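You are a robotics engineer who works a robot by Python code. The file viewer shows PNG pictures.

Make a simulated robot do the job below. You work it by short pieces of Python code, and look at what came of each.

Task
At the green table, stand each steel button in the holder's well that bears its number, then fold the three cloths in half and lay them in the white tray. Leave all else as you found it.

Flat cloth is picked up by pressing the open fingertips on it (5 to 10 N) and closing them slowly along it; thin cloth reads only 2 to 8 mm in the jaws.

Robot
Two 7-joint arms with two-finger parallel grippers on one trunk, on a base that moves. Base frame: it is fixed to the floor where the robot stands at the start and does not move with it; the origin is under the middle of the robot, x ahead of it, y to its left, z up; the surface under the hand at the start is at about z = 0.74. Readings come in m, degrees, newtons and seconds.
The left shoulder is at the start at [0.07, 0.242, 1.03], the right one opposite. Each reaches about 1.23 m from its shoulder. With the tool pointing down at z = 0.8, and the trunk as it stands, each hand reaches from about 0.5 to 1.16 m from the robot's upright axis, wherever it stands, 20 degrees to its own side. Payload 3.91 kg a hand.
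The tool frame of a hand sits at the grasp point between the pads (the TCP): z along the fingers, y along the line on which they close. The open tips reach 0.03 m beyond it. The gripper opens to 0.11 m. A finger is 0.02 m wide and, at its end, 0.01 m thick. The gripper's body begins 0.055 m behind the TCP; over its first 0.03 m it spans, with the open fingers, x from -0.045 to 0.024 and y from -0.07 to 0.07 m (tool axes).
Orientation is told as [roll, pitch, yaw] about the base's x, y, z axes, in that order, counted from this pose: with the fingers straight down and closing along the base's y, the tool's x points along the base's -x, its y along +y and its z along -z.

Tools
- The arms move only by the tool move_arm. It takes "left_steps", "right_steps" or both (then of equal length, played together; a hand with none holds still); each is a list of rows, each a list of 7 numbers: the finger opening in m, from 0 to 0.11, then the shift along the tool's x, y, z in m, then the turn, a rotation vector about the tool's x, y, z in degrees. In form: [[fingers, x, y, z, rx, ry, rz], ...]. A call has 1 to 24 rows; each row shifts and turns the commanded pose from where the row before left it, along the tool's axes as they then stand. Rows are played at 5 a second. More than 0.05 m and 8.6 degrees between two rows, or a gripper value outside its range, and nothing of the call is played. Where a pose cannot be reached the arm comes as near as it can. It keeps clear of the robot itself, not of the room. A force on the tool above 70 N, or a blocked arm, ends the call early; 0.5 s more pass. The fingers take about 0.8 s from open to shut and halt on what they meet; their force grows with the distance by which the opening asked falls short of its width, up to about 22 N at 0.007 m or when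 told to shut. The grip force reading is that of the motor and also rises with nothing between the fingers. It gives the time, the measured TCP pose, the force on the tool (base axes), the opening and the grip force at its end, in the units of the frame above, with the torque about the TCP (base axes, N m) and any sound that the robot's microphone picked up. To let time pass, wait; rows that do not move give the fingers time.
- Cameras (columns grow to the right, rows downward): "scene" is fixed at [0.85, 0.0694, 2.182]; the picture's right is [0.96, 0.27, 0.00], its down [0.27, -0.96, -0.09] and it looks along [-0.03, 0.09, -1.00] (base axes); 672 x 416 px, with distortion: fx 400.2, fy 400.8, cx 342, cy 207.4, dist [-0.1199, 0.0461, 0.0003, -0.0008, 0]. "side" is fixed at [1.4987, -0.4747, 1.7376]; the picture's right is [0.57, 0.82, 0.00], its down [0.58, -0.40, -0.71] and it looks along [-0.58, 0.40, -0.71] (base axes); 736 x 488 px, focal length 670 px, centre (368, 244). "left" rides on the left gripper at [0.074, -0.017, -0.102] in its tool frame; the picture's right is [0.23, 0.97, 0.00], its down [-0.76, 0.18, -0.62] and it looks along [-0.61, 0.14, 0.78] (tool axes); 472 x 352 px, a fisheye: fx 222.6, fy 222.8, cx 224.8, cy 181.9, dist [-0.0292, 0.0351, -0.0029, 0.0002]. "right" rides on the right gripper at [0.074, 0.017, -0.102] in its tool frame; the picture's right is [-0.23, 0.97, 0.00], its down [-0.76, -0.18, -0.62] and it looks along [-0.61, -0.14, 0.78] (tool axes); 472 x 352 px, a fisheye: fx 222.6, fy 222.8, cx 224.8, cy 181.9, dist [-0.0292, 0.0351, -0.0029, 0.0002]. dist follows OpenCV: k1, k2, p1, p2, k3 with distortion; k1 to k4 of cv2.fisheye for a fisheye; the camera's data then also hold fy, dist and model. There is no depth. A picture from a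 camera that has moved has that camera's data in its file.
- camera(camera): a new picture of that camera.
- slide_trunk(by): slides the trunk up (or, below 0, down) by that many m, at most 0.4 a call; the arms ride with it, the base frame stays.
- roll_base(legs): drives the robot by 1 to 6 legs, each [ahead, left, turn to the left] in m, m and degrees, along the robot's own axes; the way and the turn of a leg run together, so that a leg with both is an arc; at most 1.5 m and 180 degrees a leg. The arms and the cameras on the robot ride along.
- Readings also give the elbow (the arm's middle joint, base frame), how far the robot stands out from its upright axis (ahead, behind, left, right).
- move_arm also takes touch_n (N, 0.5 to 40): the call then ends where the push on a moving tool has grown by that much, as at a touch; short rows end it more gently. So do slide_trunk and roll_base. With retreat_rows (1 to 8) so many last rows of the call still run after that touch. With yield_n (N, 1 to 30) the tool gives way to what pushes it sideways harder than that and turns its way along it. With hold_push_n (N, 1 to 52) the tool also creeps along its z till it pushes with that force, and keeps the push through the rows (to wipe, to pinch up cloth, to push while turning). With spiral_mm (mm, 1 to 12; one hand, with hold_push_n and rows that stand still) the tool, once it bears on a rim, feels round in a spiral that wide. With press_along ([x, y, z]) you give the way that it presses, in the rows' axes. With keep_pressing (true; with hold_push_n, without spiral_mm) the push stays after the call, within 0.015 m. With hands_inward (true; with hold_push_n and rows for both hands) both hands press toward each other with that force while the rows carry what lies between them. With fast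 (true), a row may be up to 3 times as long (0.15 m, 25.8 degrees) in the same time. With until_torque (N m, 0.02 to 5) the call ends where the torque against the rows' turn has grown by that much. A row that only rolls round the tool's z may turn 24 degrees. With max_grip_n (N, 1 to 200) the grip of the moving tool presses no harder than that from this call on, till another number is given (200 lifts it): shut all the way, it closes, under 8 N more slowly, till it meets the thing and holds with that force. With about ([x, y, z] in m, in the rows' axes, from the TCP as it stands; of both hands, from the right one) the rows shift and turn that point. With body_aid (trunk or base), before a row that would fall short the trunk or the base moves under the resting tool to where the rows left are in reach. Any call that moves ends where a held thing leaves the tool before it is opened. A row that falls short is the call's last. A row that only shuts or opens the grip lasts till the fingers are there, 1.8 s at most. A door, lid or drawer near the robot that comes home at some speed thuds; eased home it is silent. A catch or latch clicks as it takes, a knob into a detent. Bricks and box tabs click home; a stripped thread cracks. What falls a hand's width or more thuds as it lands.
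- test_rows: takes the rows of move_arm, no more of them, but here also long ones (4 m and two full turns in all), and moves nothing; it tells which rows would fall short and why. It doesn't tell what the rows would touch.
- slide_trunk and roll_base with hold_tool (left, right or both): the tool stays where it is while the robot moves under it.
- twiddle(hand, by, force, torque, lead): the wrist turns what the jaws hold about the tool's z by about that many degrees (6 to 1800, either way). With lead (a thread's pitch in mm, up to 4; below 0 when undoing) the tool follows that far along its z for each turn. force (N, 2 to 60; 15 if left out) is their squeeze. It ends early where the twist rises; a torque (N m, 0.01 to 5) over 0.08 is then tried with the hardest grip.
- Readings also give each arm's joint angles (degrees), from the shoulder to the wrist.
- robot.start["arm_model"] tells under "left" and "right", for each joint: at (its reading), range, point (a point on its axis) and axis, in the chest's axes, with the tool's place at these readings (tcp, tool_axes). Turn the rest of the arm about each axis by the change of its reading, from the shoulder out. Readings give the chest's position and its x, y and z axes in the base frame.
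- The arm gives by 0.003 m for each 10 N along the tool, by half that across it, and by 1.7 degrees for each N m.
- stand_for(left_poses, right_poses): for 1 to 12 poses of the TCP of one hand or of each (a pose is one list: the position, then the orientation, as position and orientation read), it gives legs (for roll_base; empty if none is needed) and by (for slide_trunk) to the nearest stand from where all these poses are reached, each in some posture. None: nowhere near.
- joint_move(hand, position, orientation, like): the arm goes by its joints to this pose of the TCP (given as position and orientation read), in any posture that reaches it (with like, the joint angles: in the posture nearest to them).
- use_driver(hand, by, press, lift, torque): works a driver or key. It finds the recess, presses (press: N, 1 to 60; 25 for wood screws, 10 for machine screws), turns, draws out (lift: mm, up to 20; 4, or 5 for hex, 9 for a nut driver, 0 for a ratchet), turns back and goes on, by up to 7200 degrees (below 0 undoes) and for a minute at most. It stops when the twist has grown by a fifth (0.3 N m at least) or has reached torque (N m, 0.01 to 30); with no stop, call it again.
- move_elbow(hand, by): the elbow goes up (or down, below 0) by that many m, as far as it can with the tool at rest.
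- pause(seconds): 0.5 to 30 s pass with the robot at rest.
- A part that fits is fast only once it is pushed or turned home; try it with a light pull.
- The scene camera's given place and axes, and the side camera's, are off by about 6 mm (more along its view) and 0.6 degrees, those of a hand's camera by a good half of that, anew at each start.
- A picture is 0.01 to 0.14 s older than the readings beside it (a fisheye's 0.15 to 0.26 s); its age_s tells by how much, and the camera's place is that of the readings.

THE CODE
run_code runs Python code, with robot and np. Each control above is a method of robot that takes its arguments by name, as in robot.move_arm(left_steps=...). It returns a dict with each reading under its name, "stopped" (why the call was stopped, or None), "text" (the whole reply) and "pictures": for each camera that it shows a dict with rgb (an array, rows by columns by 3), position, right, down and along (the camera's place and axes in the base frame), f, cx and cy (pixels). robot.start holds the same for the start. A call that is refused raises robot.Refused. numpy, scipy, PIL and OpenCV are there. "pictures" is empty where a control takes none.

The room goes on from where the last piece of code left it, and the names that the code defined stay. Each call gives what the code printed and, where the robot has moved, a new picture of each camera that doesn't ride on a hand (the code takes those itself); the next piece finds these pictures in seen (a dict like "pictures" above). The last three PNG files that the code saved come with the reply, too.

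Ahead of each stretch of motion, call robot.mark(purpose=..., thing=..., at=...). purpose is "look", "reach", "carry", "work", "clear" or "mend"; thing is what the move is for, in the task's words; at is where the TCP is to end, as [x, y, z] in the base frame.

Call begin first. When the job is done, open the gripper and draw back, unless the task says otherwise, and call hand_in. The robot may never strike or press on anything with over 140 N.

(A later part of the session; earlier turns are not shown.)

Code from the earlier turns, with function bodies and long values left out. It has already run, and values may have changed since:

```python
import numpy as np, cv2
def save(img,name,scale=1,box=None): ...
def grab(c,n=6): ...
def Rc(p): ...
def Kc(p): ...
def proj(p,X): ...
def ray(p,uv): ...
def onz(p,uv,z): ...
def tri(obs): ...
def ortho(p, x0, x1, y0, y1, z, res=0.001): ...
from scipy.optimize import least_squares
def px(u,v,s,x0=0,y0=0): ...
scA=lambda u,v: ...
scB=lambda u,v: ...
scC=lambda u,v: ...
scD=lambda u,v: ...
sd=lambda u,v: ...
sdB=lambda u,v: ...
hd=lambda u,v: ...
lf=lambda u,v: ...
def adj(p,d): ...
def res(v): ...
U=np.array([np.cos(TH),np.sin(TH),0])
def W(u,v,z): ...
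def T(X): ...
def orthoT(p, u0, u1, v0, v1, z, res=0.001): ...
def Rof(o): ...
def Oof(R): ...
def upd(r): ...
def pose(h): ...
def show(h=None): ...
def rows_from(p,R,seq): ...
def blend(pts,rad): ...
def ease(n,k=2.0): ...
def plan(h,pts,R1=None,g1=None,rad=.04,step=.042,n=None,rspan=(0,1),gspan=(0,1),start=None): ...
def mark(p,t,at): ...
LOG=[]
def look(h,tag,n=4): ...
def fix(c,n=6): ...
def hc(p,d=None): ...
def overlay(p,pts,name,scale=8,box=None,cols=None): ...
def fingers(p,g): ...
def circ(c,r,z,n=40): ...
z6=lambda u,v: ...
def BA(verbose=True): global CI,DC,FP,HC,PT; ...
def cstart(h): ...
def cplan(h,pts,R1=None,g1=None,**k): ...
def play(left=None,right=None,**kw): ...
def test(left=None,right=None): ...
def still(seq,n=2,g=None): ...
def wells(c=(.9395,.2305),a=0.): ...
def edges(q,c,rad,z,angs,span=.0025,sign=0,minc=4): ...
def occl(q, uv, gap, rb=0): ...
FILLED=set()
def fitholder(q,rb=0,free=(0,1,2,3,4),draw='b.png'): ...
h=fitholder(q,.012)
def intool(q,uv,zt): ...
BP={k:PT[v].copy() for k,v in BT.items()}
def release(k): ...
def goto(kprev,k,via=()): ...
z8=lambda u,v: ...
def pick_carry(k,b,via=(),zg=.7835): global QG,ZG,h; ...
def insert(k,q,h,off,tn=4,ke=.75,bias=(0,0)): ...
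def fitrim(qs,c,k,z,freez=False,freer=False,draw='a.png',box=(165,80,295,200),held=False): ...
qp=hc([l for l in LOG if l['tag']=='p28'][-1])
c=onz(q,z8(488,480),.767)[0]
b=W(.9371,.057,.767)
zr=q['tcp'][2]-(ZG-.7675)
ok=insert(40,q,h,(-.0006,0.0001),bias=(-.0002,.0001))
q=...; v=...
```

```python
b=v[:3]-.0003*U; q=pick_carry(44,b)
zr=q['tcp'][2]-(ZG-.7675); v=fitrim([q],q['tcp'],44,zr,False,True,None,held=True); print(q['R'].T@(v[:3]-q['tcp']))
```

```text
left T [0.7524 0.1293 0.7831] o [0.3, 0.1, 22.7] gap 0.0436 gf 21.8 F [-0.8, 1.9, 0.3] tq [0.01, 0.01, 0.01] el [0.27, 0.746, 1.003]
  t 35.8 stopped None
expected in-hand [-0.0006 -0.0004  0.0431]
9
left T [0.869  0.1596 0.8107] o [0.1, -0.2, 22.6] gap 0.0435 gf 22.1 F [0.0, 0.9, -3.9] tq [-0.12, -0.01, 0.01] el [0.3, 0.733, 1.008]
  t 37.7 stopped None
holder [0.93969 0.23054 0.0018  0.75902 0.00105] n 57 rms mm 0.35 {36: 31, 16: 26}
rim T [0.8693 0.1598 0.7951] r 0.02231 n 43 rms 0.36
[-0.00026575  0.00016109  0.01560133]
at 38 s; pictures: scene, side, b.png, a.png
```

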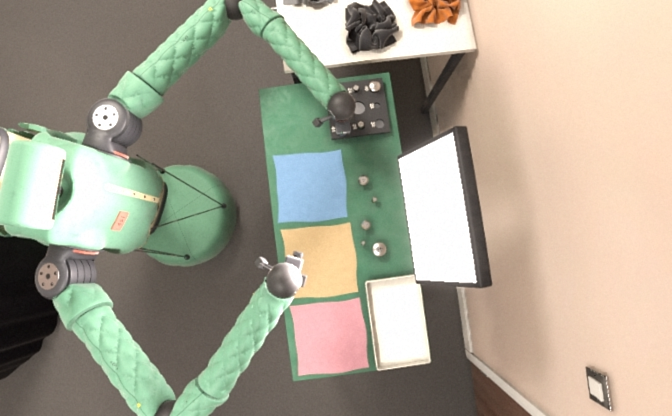

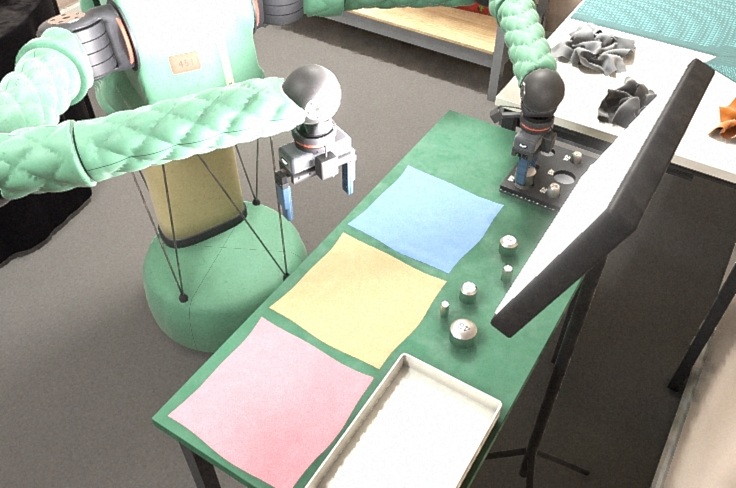

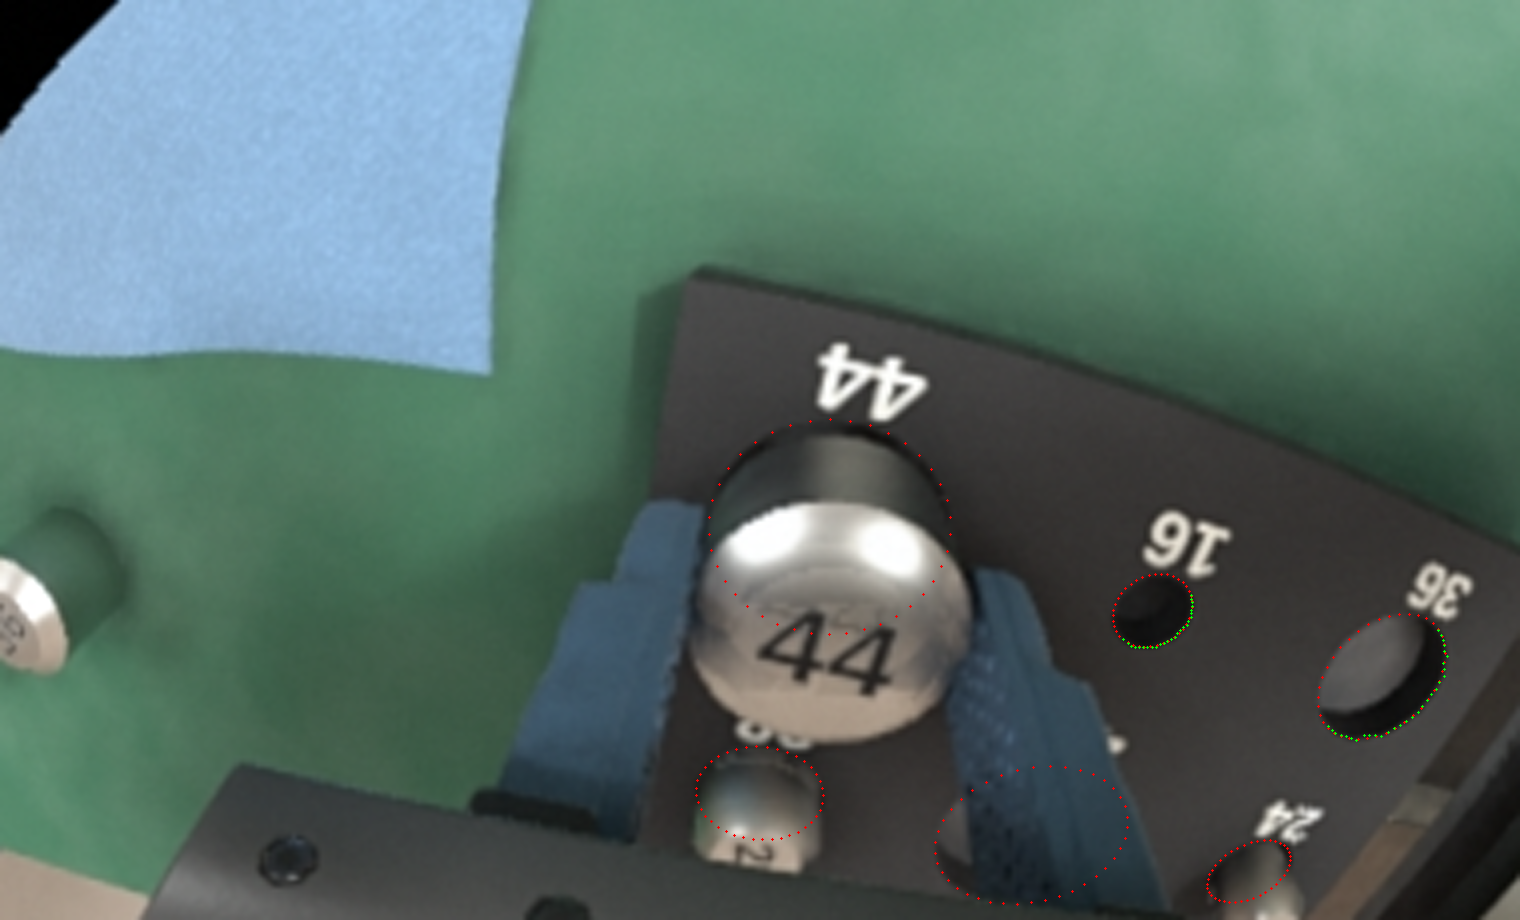

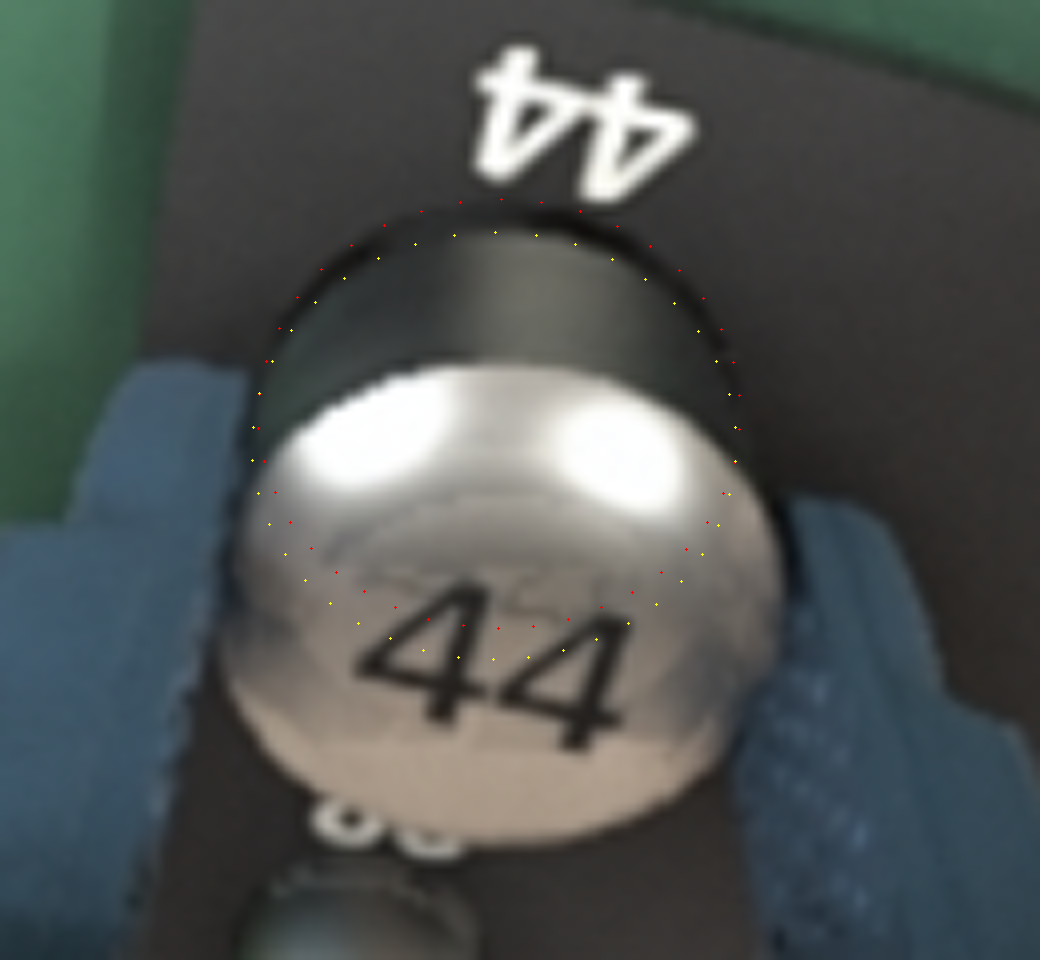

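```python
ok=insert(44,q,h,(-.0001,0.0001),bias=(0,.0003)); print(ok)
if ok:
    save(LOG[-1]['rgb'],'b.png',6,(150,70,310,210))
    FILLED.add(44); q=goto(44,36)
```

```text
corr mm [0.6  0.92] cmd-meas [0.66 1.16 0.3 ]
  > stopped in row 8 (left hand): the force on the tool changed by as much as was asked; the commanded pose now lies on the row's line, as far along as the tool got
left T [0.8696 0.161  0.7911] o [0.1, -0.1, 22.6] gap 0.0435 gf 22.3 F [0.0, 0.2, -2.6] tq [-0.05, -0.04, 0.0] el [0.3, 0.733, 1.002]
  t 39.9 stopped stopped in row 8 (left hand): the force on the tool changed by as much as was asked; the commanded pose now lies on the row's line, as far along as the tool got
target T [0.8696 0.1605] above expected floor mm 0.0
True
11
left T [ 0.9194 -0.0409  0.8088] o [0.1, 0.1, 22.5] gap 0.0585 gf 0.1 F [0.3, 0.6, 0.3] tq [-0.09, 0.04, 0.01] el [0.458, 0.62, 0.999]
  t 43.3 stopped None
at 43 s; pictures: scene, side, b.png, a.png
```

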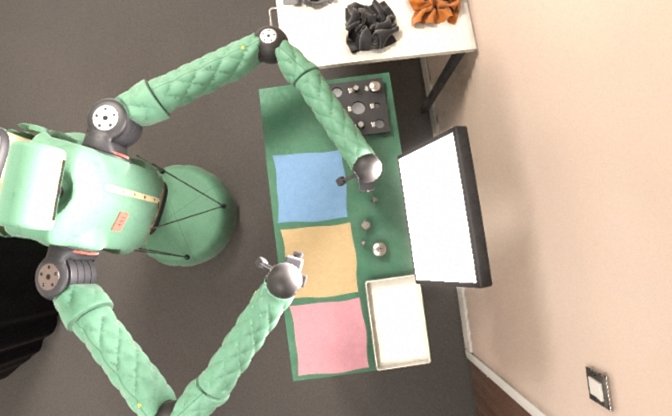

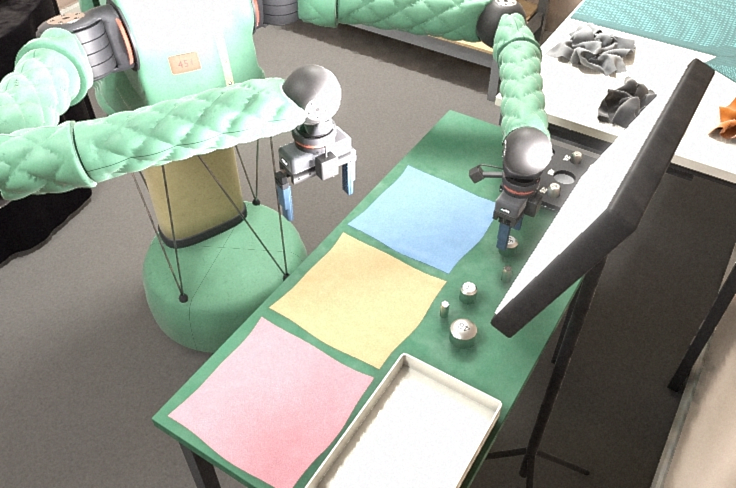

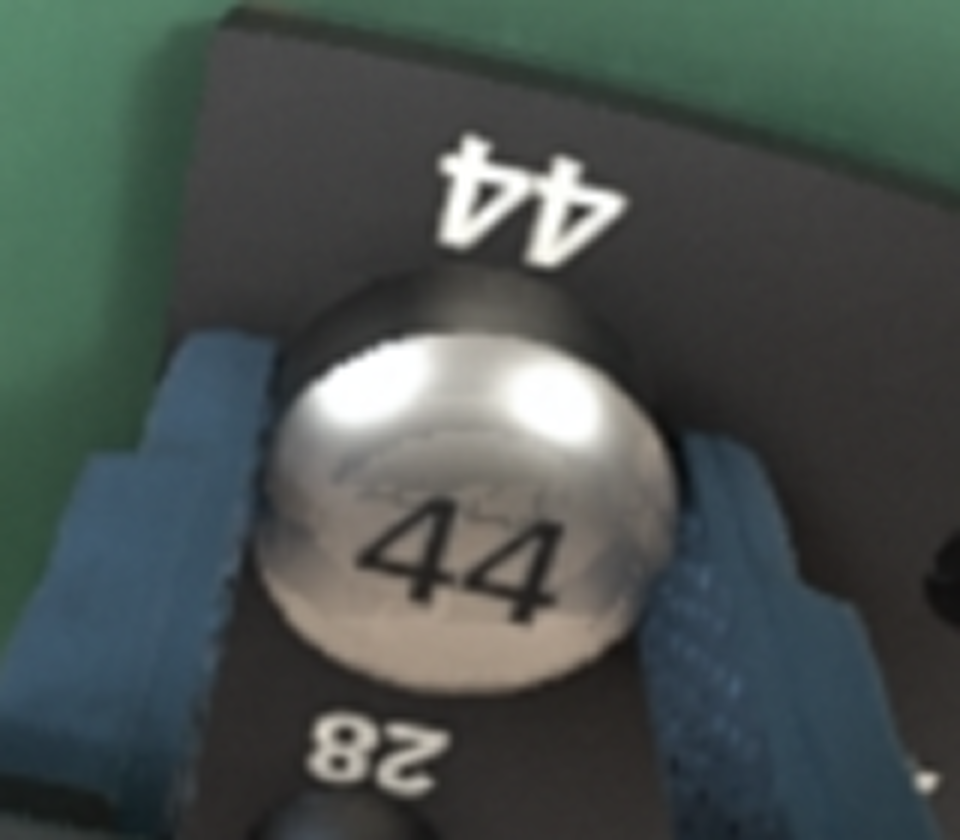

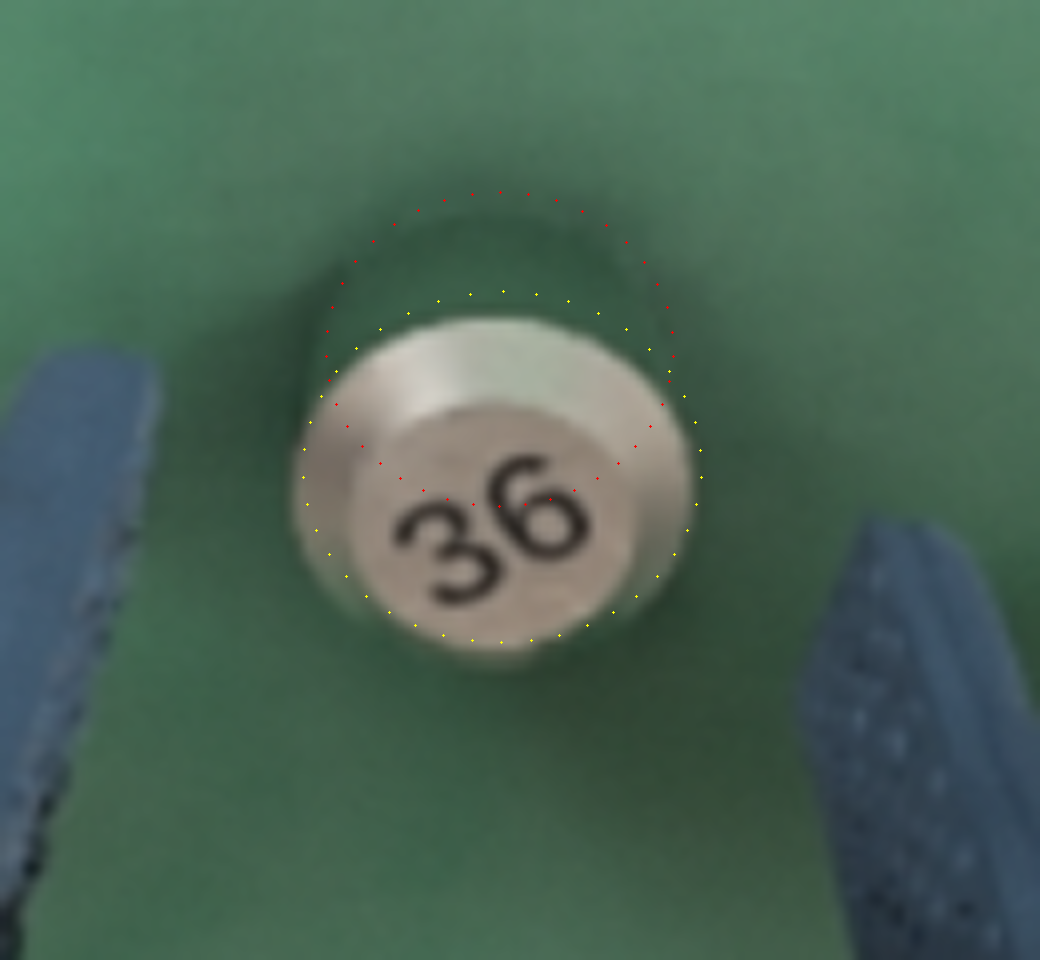

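```python
c=onz(q,z8(495,493),.7675)[0]
v=fitrim([q],c,36,.7675,False,False,None); print(T(onz(q,z8(495,527),.773)[0]), T(onz(q,z8(497,212),.7401)[0])+[.018,0,0])
b=v[:3]-.0002*U; q=pick_carry(36,b)
zr=q['tcp'][2]-(ZG-.7675); v=fitrim([q],q['tcp'],36,zr,False,False,'c.png',held=True); print(q['R'].T@(v[:3]-q['tcp']))
```

```text
rim T [ 0.9224 -0.0404  0.7675] r 0.018 n 68 rms 0.72
[ 0.9222834  -0.04015412  0.773     ] [ 0.92269403 -0.04393948  0.7401    ]
left T [ 0.9214 -0.0406  0.7839] o [0.0, 0.1, 22.6] gap 0.0352 gf 22.2 F [-0.5, 1.6, 0.4] tq [0.01, 0.03, 0.01] el [0.458, 0.619, 0.987]
  t 45.0 stopped None
expected in-hand [-0.0008  0.0003  0.0439]
14
left T [0.8683 0.3002 0.8106] o [-0.1, 0.1, 22.6] gap 0.0352 gf 21.9 F [0.3, 0.3, -2.7] tq [-0.05, 0.04, 0.01] el [0.203, 0.768, 1.012]
  t 48.0 stopped None
holder [0.93998 0.23062 0.0018  0.75889 0.00105] n 37 rms mm 0.19 {16: 29, 48: 8}
rim T [0.8693 0.2994 0.7942] r 0.018 n 46 rms 0.74
[-0.00098573 -0.00075932  0.01639965]
at 48 s; pictures: scene, side, b.png, a.png, c.png
```

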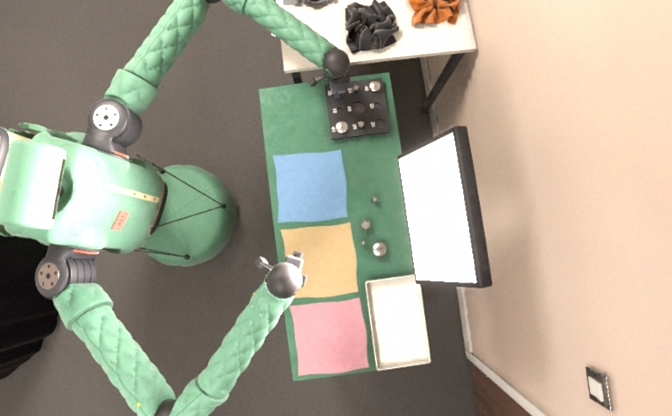

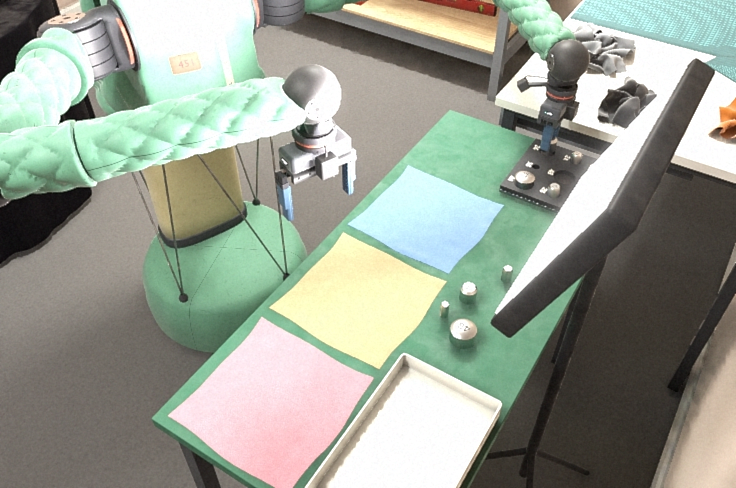

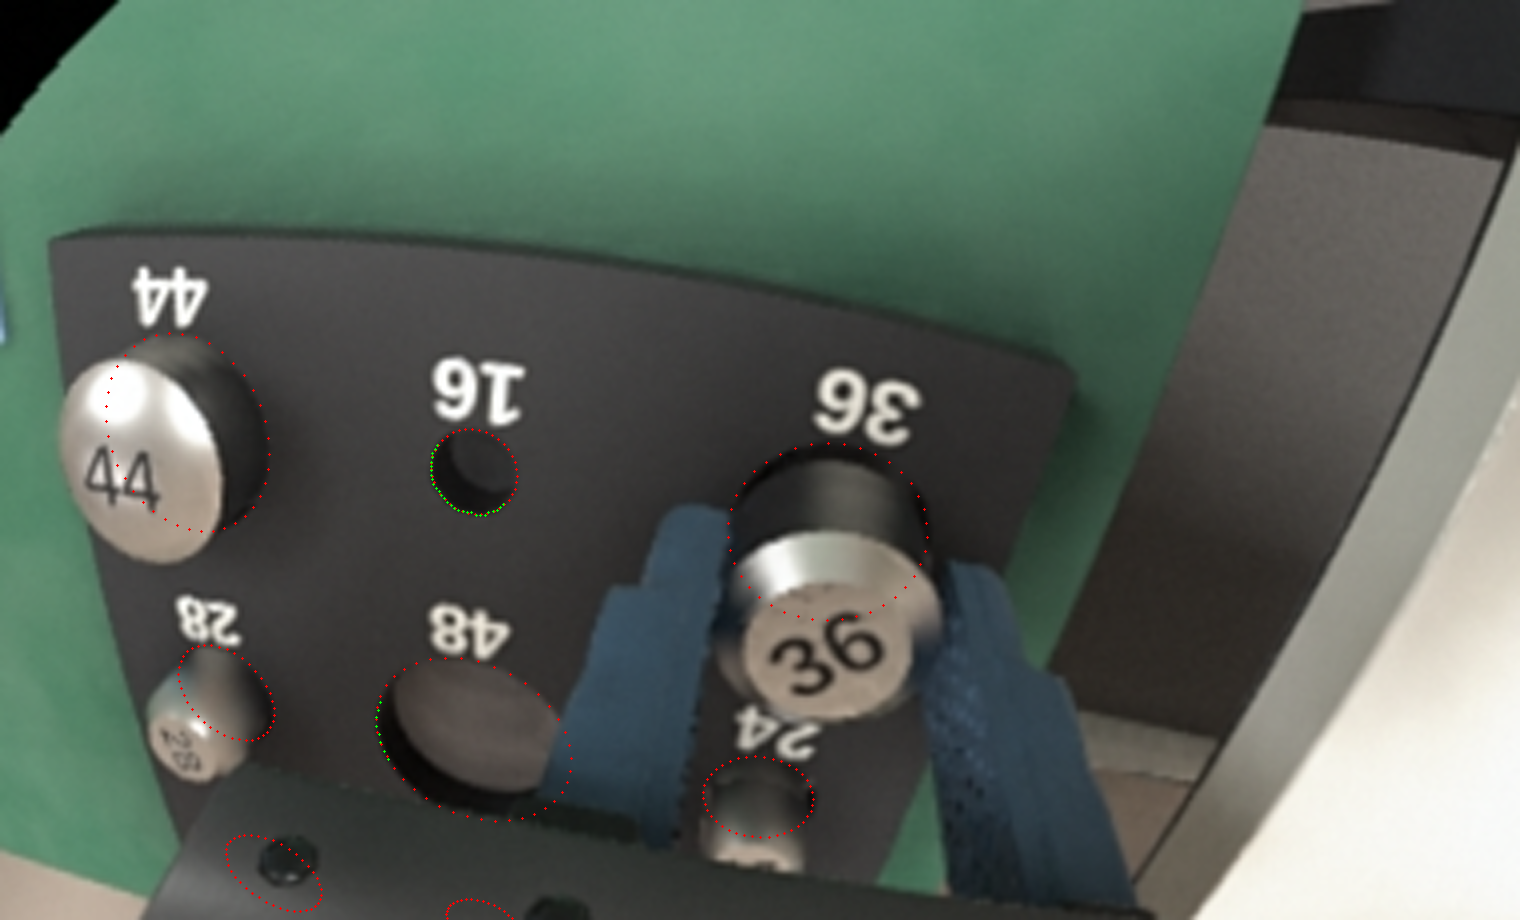

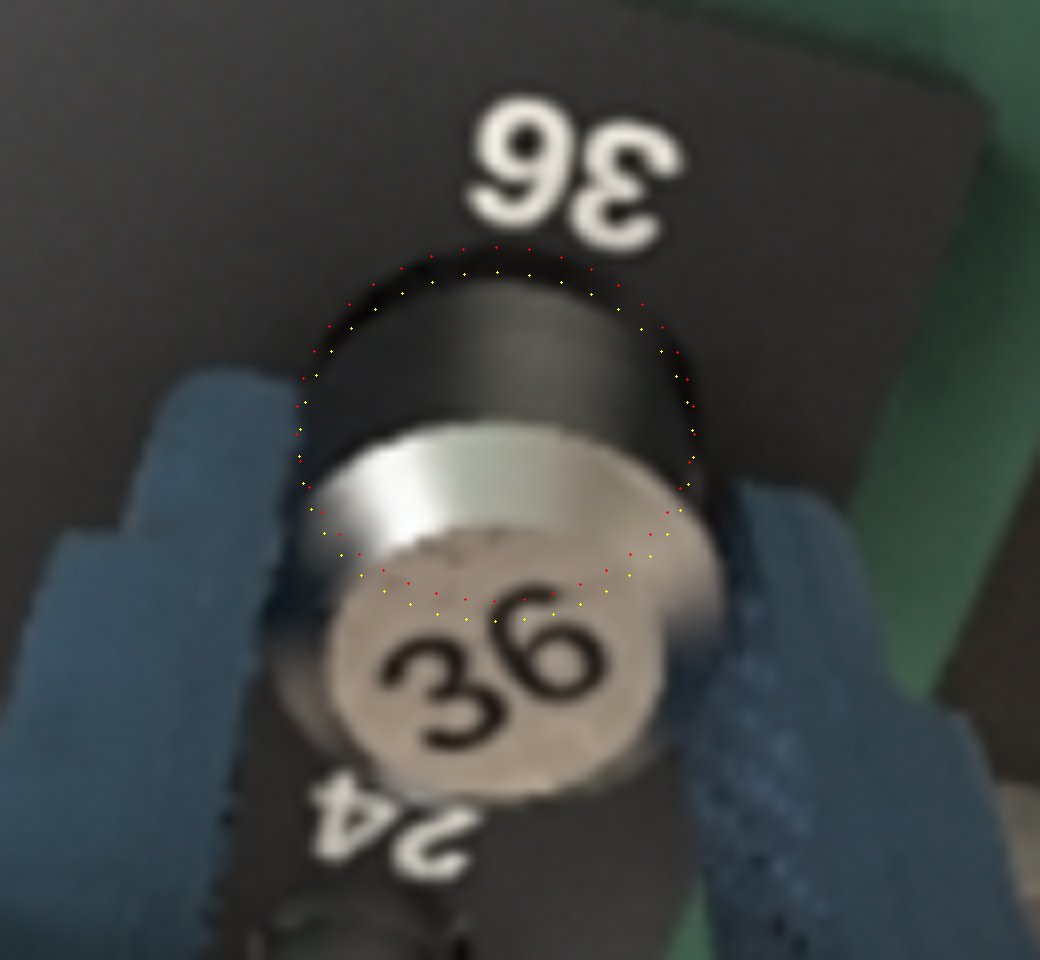

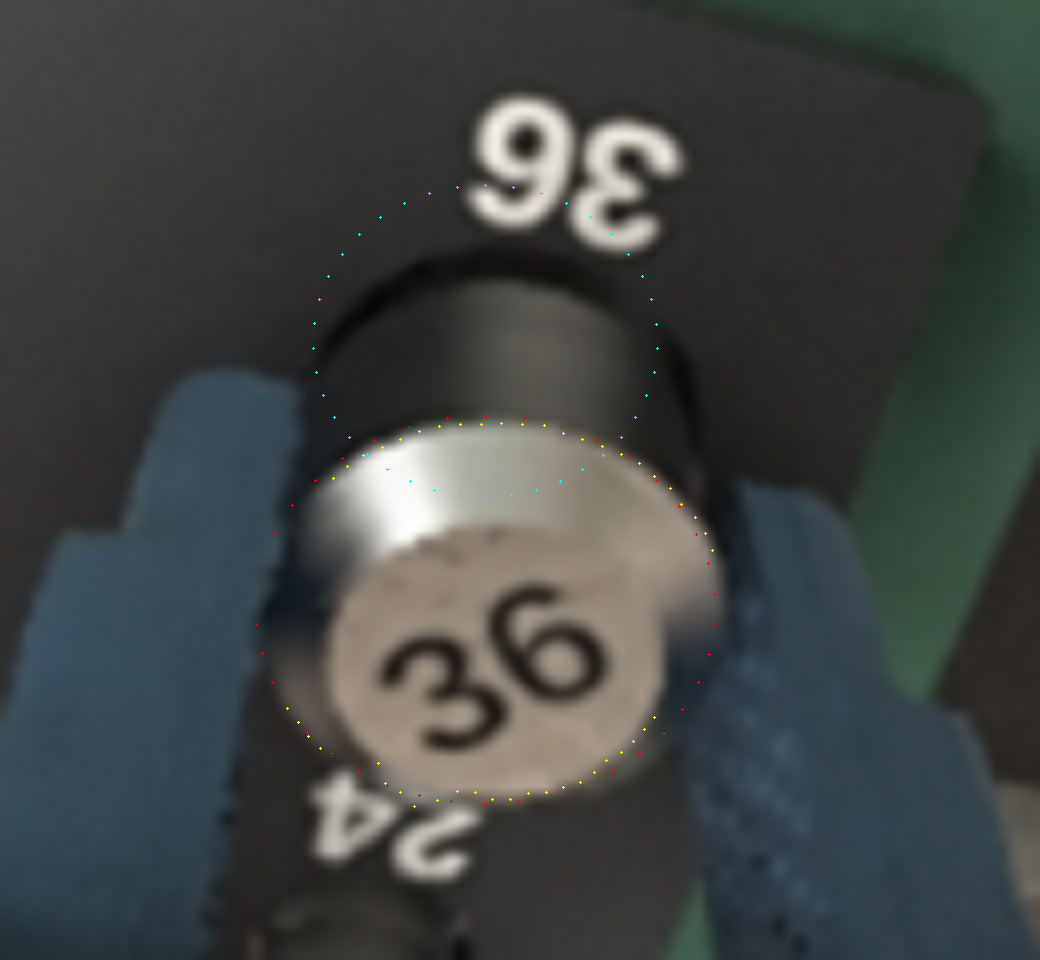

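```python
print(intool(q,z8(497,662),ZG-.773))
ok=insert(36,q,h,(-.0009,0.0001),bias=(-.0002,0)); print(ok)
if ok:
    save(LOG[-1]['rgb'],'b.png',6,(150,70,310,210))
    FILLED.add(36)
    for k in (20,32,16,48): BP[k]=BP[k]+.0015*U
    q=goto(36,20)
```

```text
[[-0.00079976  0.0001099   0.0109    ]]
corr mm [0.5  0.32] cmd-meas [1.05 0.62 0.4 ]
  > stopped in row 8 (left hand): the force on the tool changed by as much as was asked; the commanded pose now lies on the row's line, as far along as the tool got
left T [0.8688 0.3004 0.7919] o [-0.1, 0.2, 22.5] gap 0.0352 gf 22.1 F [0.3, 0.1, -2.7] tq [-0.02, 0.04, 0.0] el [0.204, 0.768, 1.008]
  t 50.2 stopped stopped in row 8 (left hand): the force on the tool changed by as much as was asked; the commanded pose now lies on the row's line, as far along as the tool got
target T [0.8688 0.3005] above expected floor mm 0.0
True
16
left T [ 0.9511 -0.1159  0.8096] o [-0.1, 0.1, 22.5] gap 0.0422 gf 0.0 F [0.1, 0.4, 0.0] tq [-0.06, 0.01, 0.0] el [0.51, 0.557, 0.994]
  t 54.0 stopped None
at 54 s; pictures: scene, side, b.png, a.png
```

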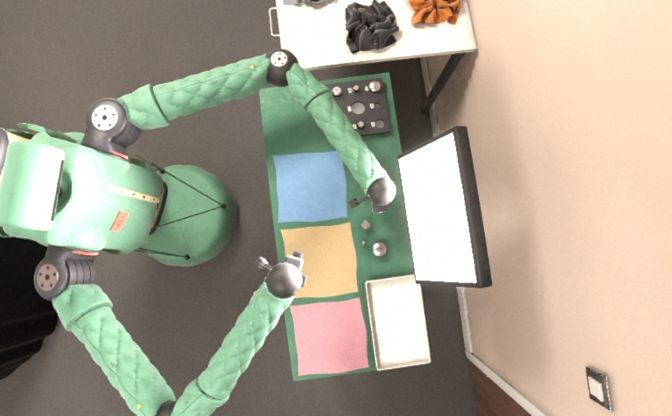

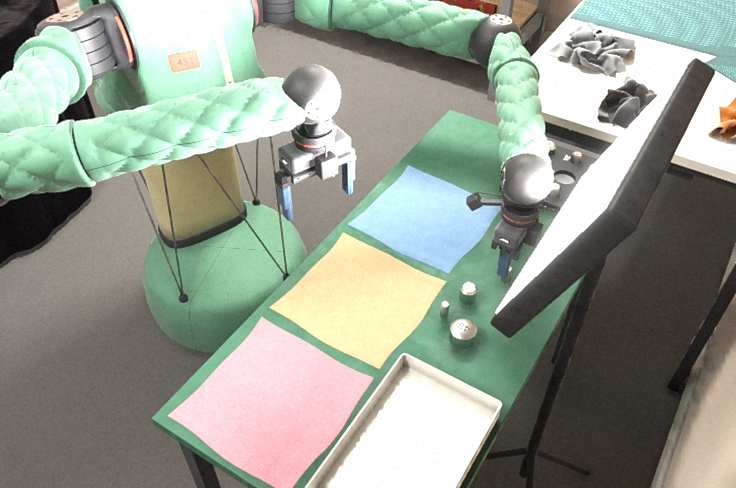

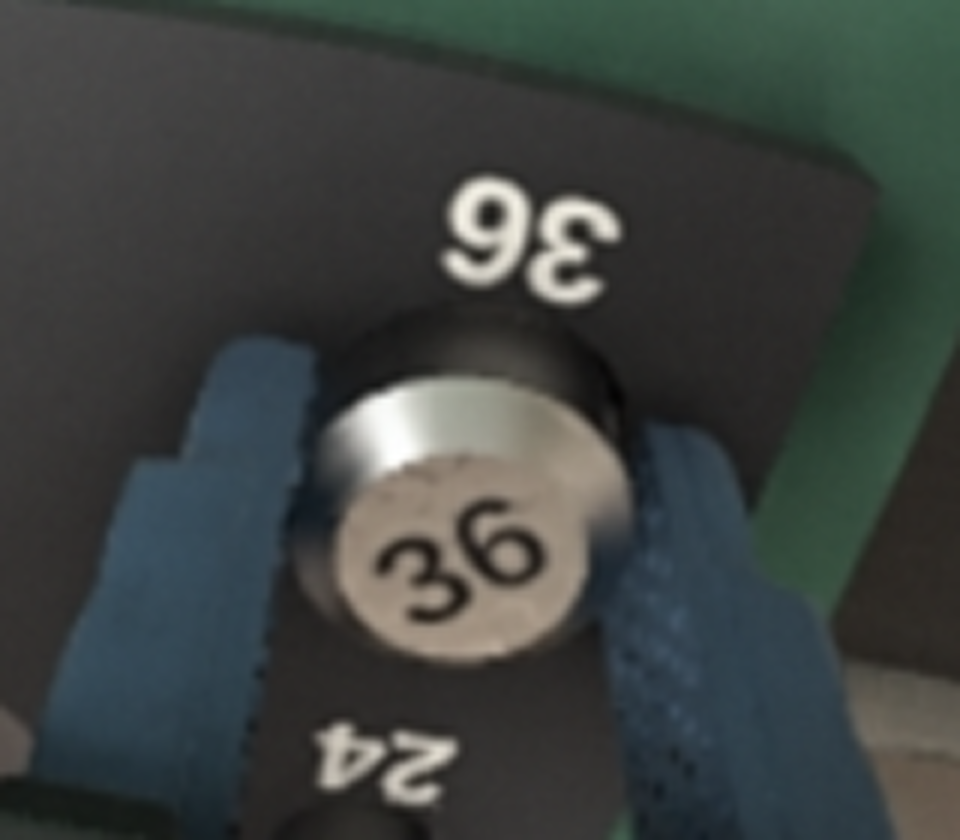

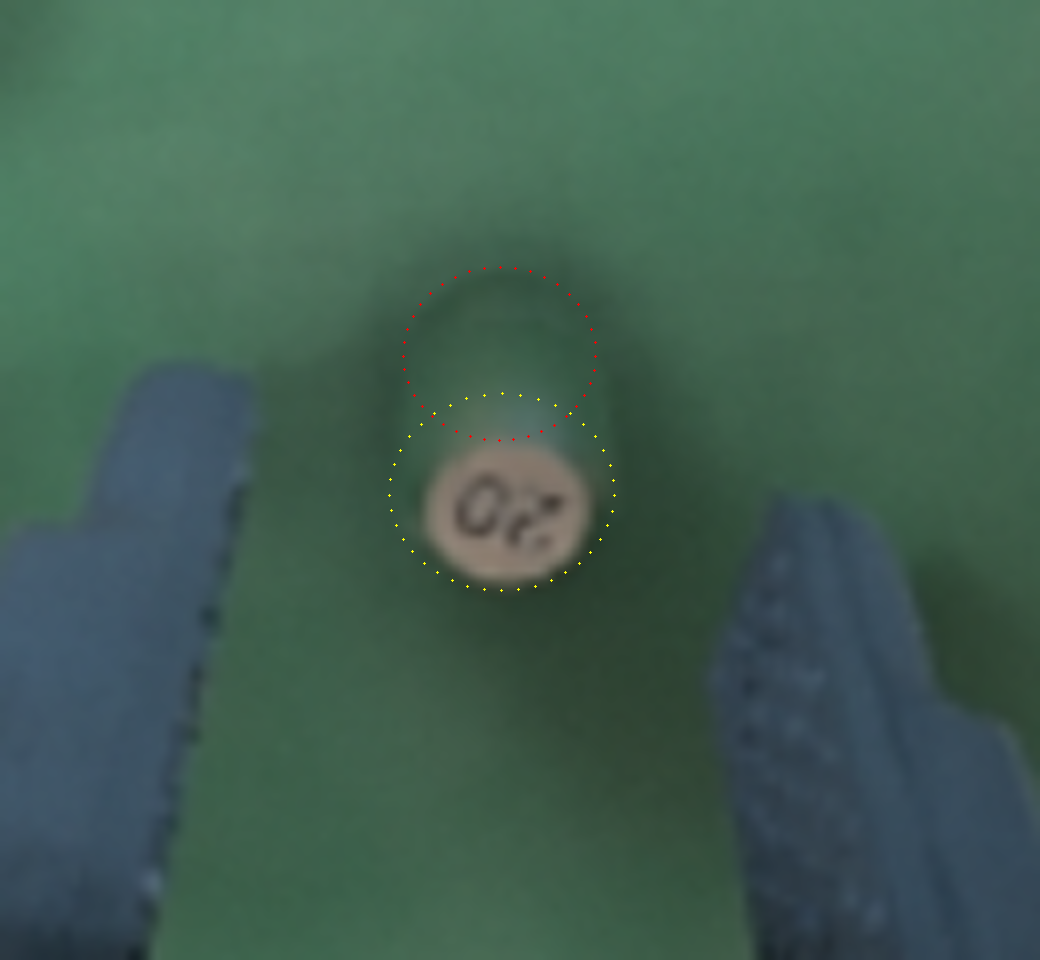

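```python
b=onz(q,z8(508,512),.7728)[0]; print(T(b))
q=pick_carry(20,b,via=[W(.955,.09,.852)])
```

```text
[ 0.95291424 -0.11444302  0.7728    ]
left T [ 0.9528 -0.1149  0.7833] o [-0.2, -0.2, 22.5] gap 0.0191 gf 21.7 F [-0.3, 0.6, 0.1] tq [-0.06, -0.03, -0.01] el [0.509, 0.556, 0.981]
  t 55.8 stopped None
expected in-hand [0.0001 0.0006 0.0433]
15
left T [1.0084 0.2306 0.8105] o [0.1, 0.0, 22.5] gap 0.019 gf 21.9 F [-0.1, 0.3, -1.0] tq [-0.05, -0.02, -0.01] el [0.345, 0.709, 1.002]
  t 58.9 stopped None
holder [0.9399  0.23078 0.0018  0.75965 0.00105] n 69 rms mm 0.17 {48: 39, 32: 30}
at 59 s; pictures: scene, side, b.png, a.png
```

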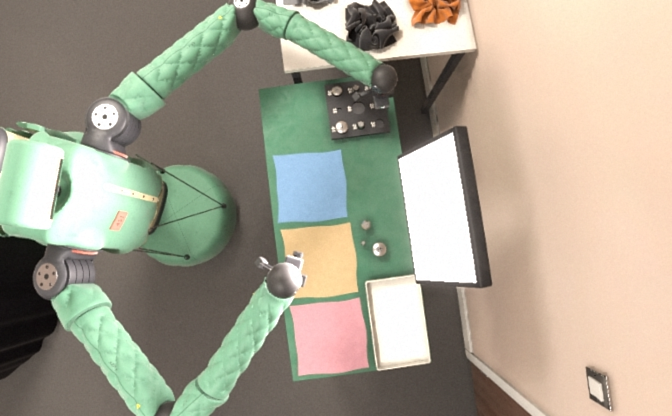

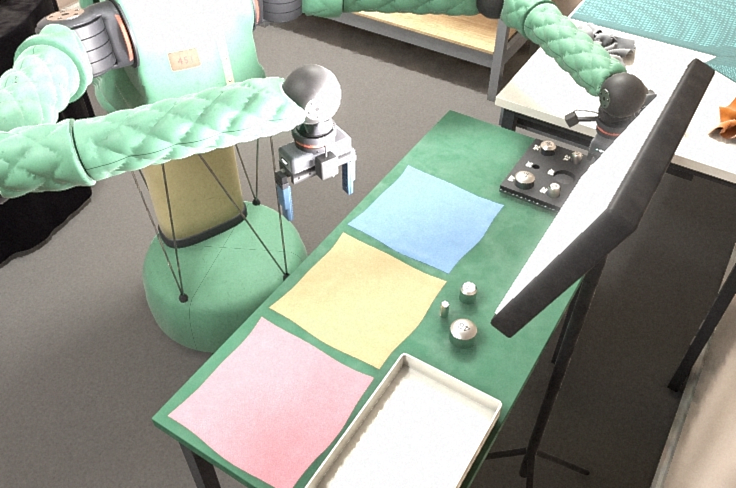

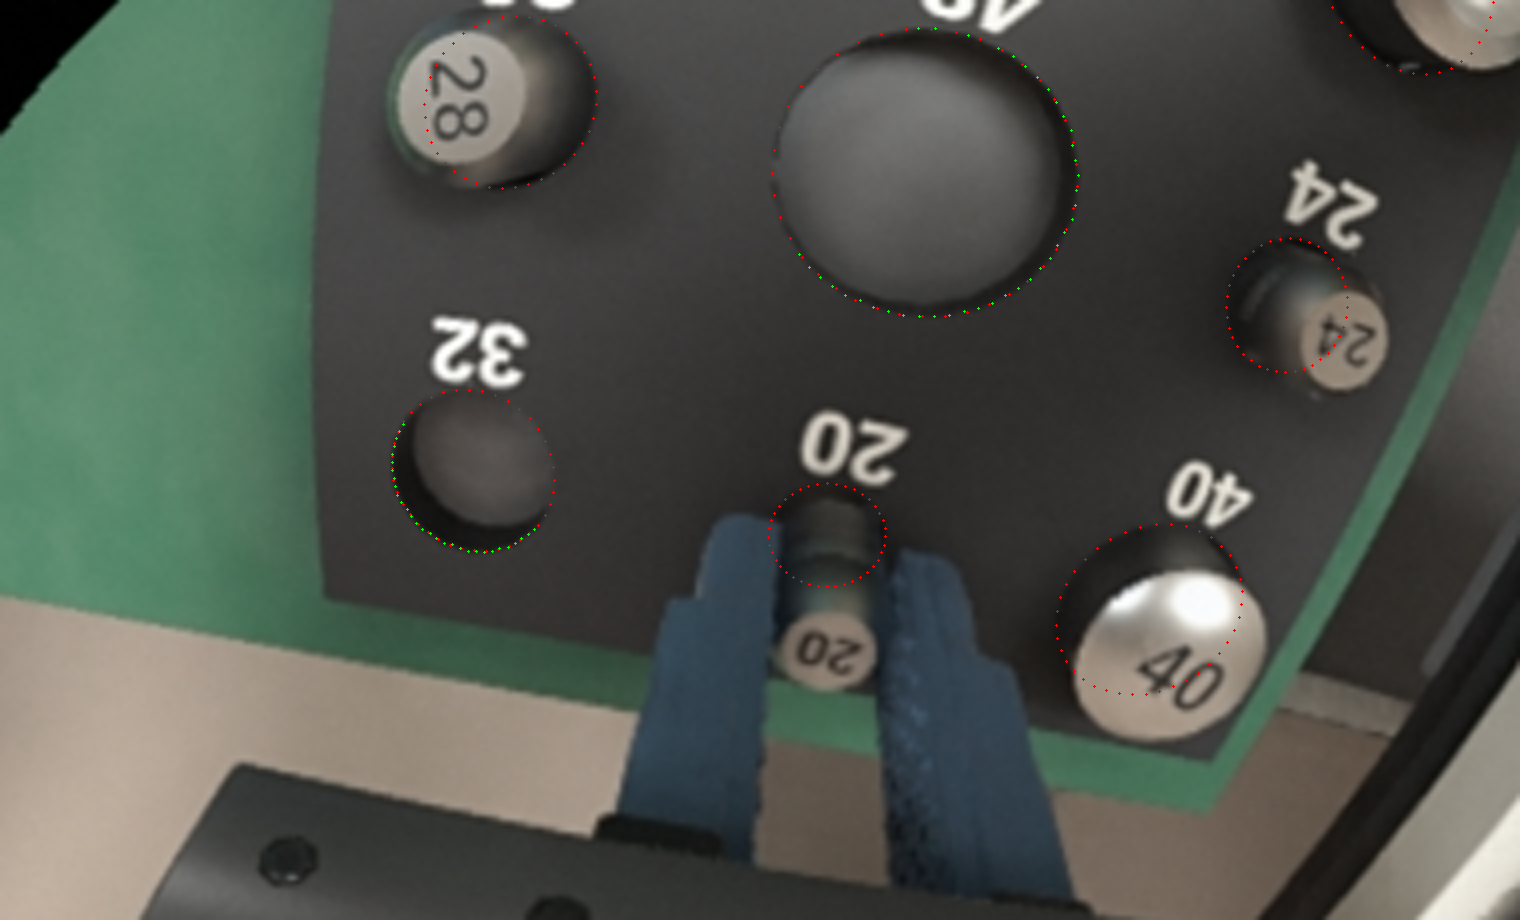

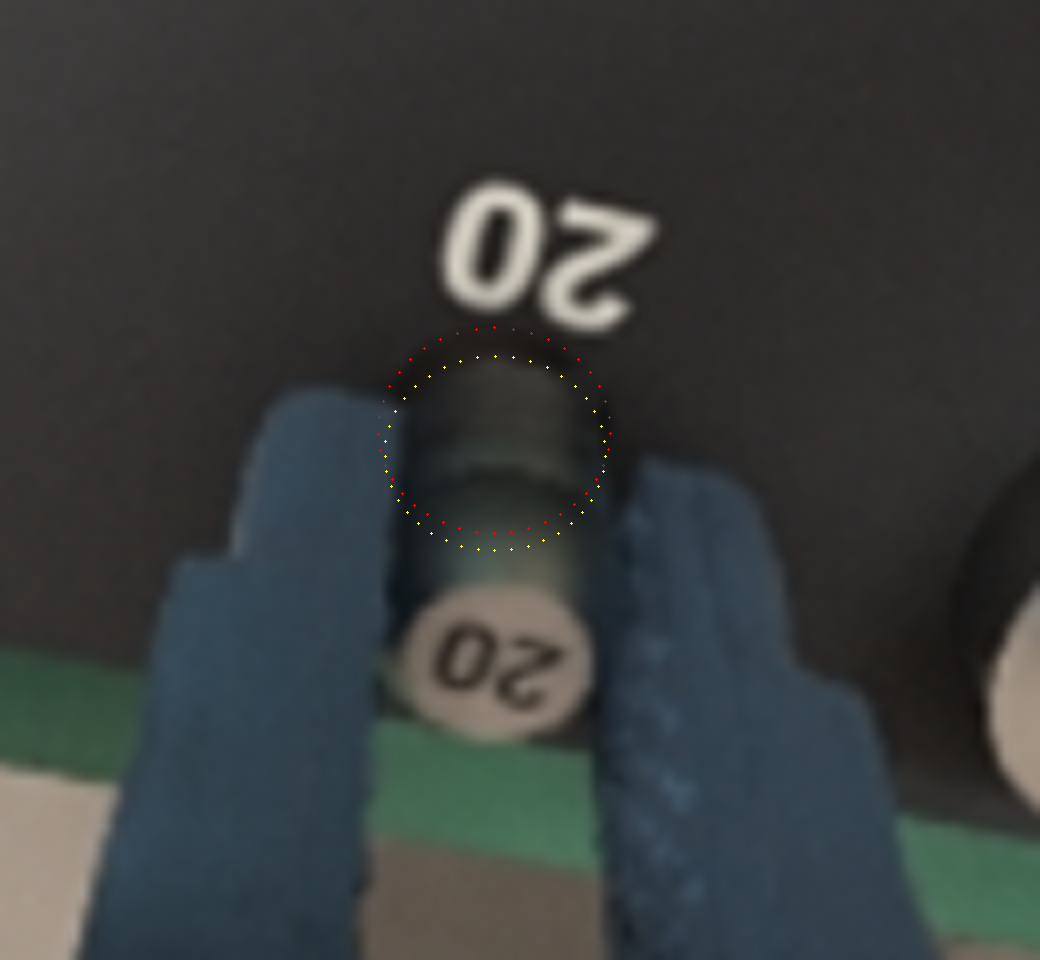

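```python
off=intool(q,z8(498,661),ZG-.7728)[0]; print(off)
ok=insert(20,q,h,(off[0],0.0001)); print(ok)
if ok:
    save(LOG[-1]['rgb'],'b.png',6,(150,70,310,210))
    FILLED.add(20)
    q=goto(20,32,via=[W(.95,.08,.842)])
```

```text
[-5.26997279e-04  9.62805663e-05  1.05000000e-02]
corr mm [0.93 0.16] cmd-meas [1.06 0.46 0.5 ]
  > stopped in row 8 (left hand): the force on the tool changed by as much as was asked; the commanded pose now lies on the row's line, as far along as the tool got
left T [1.0096 0.2303 0.7914] o [0.2, 0.0, 22.5] gap 0.019 gf 22.0 F [0.2, 1.0, 0.9] tq [-0.06, 0.02, 0.0] el [0.346, 0.708, 0.9989]
  t 61.1 stopped stopped in row 8 (left hand): the force on the tool changed by as much as was asked; the commanded pose now lies on the row's line, as far along as the tool got
target T [1.0094 0.2307] above expected floor mm 0.1
True
16
left T [ 0.9092 -0.1999  0.8083] o [0.2, 0.1, 22.6] gap 0.0541 gf 0.0 F [0.2, 0.1, -0.1] tq [-0.03, 0.02, 0.0] el [0.542, 0.507, 0.993]
  t 65.7 stopped None
at 66 s; pictures: scene, side, b.png, a.png
```

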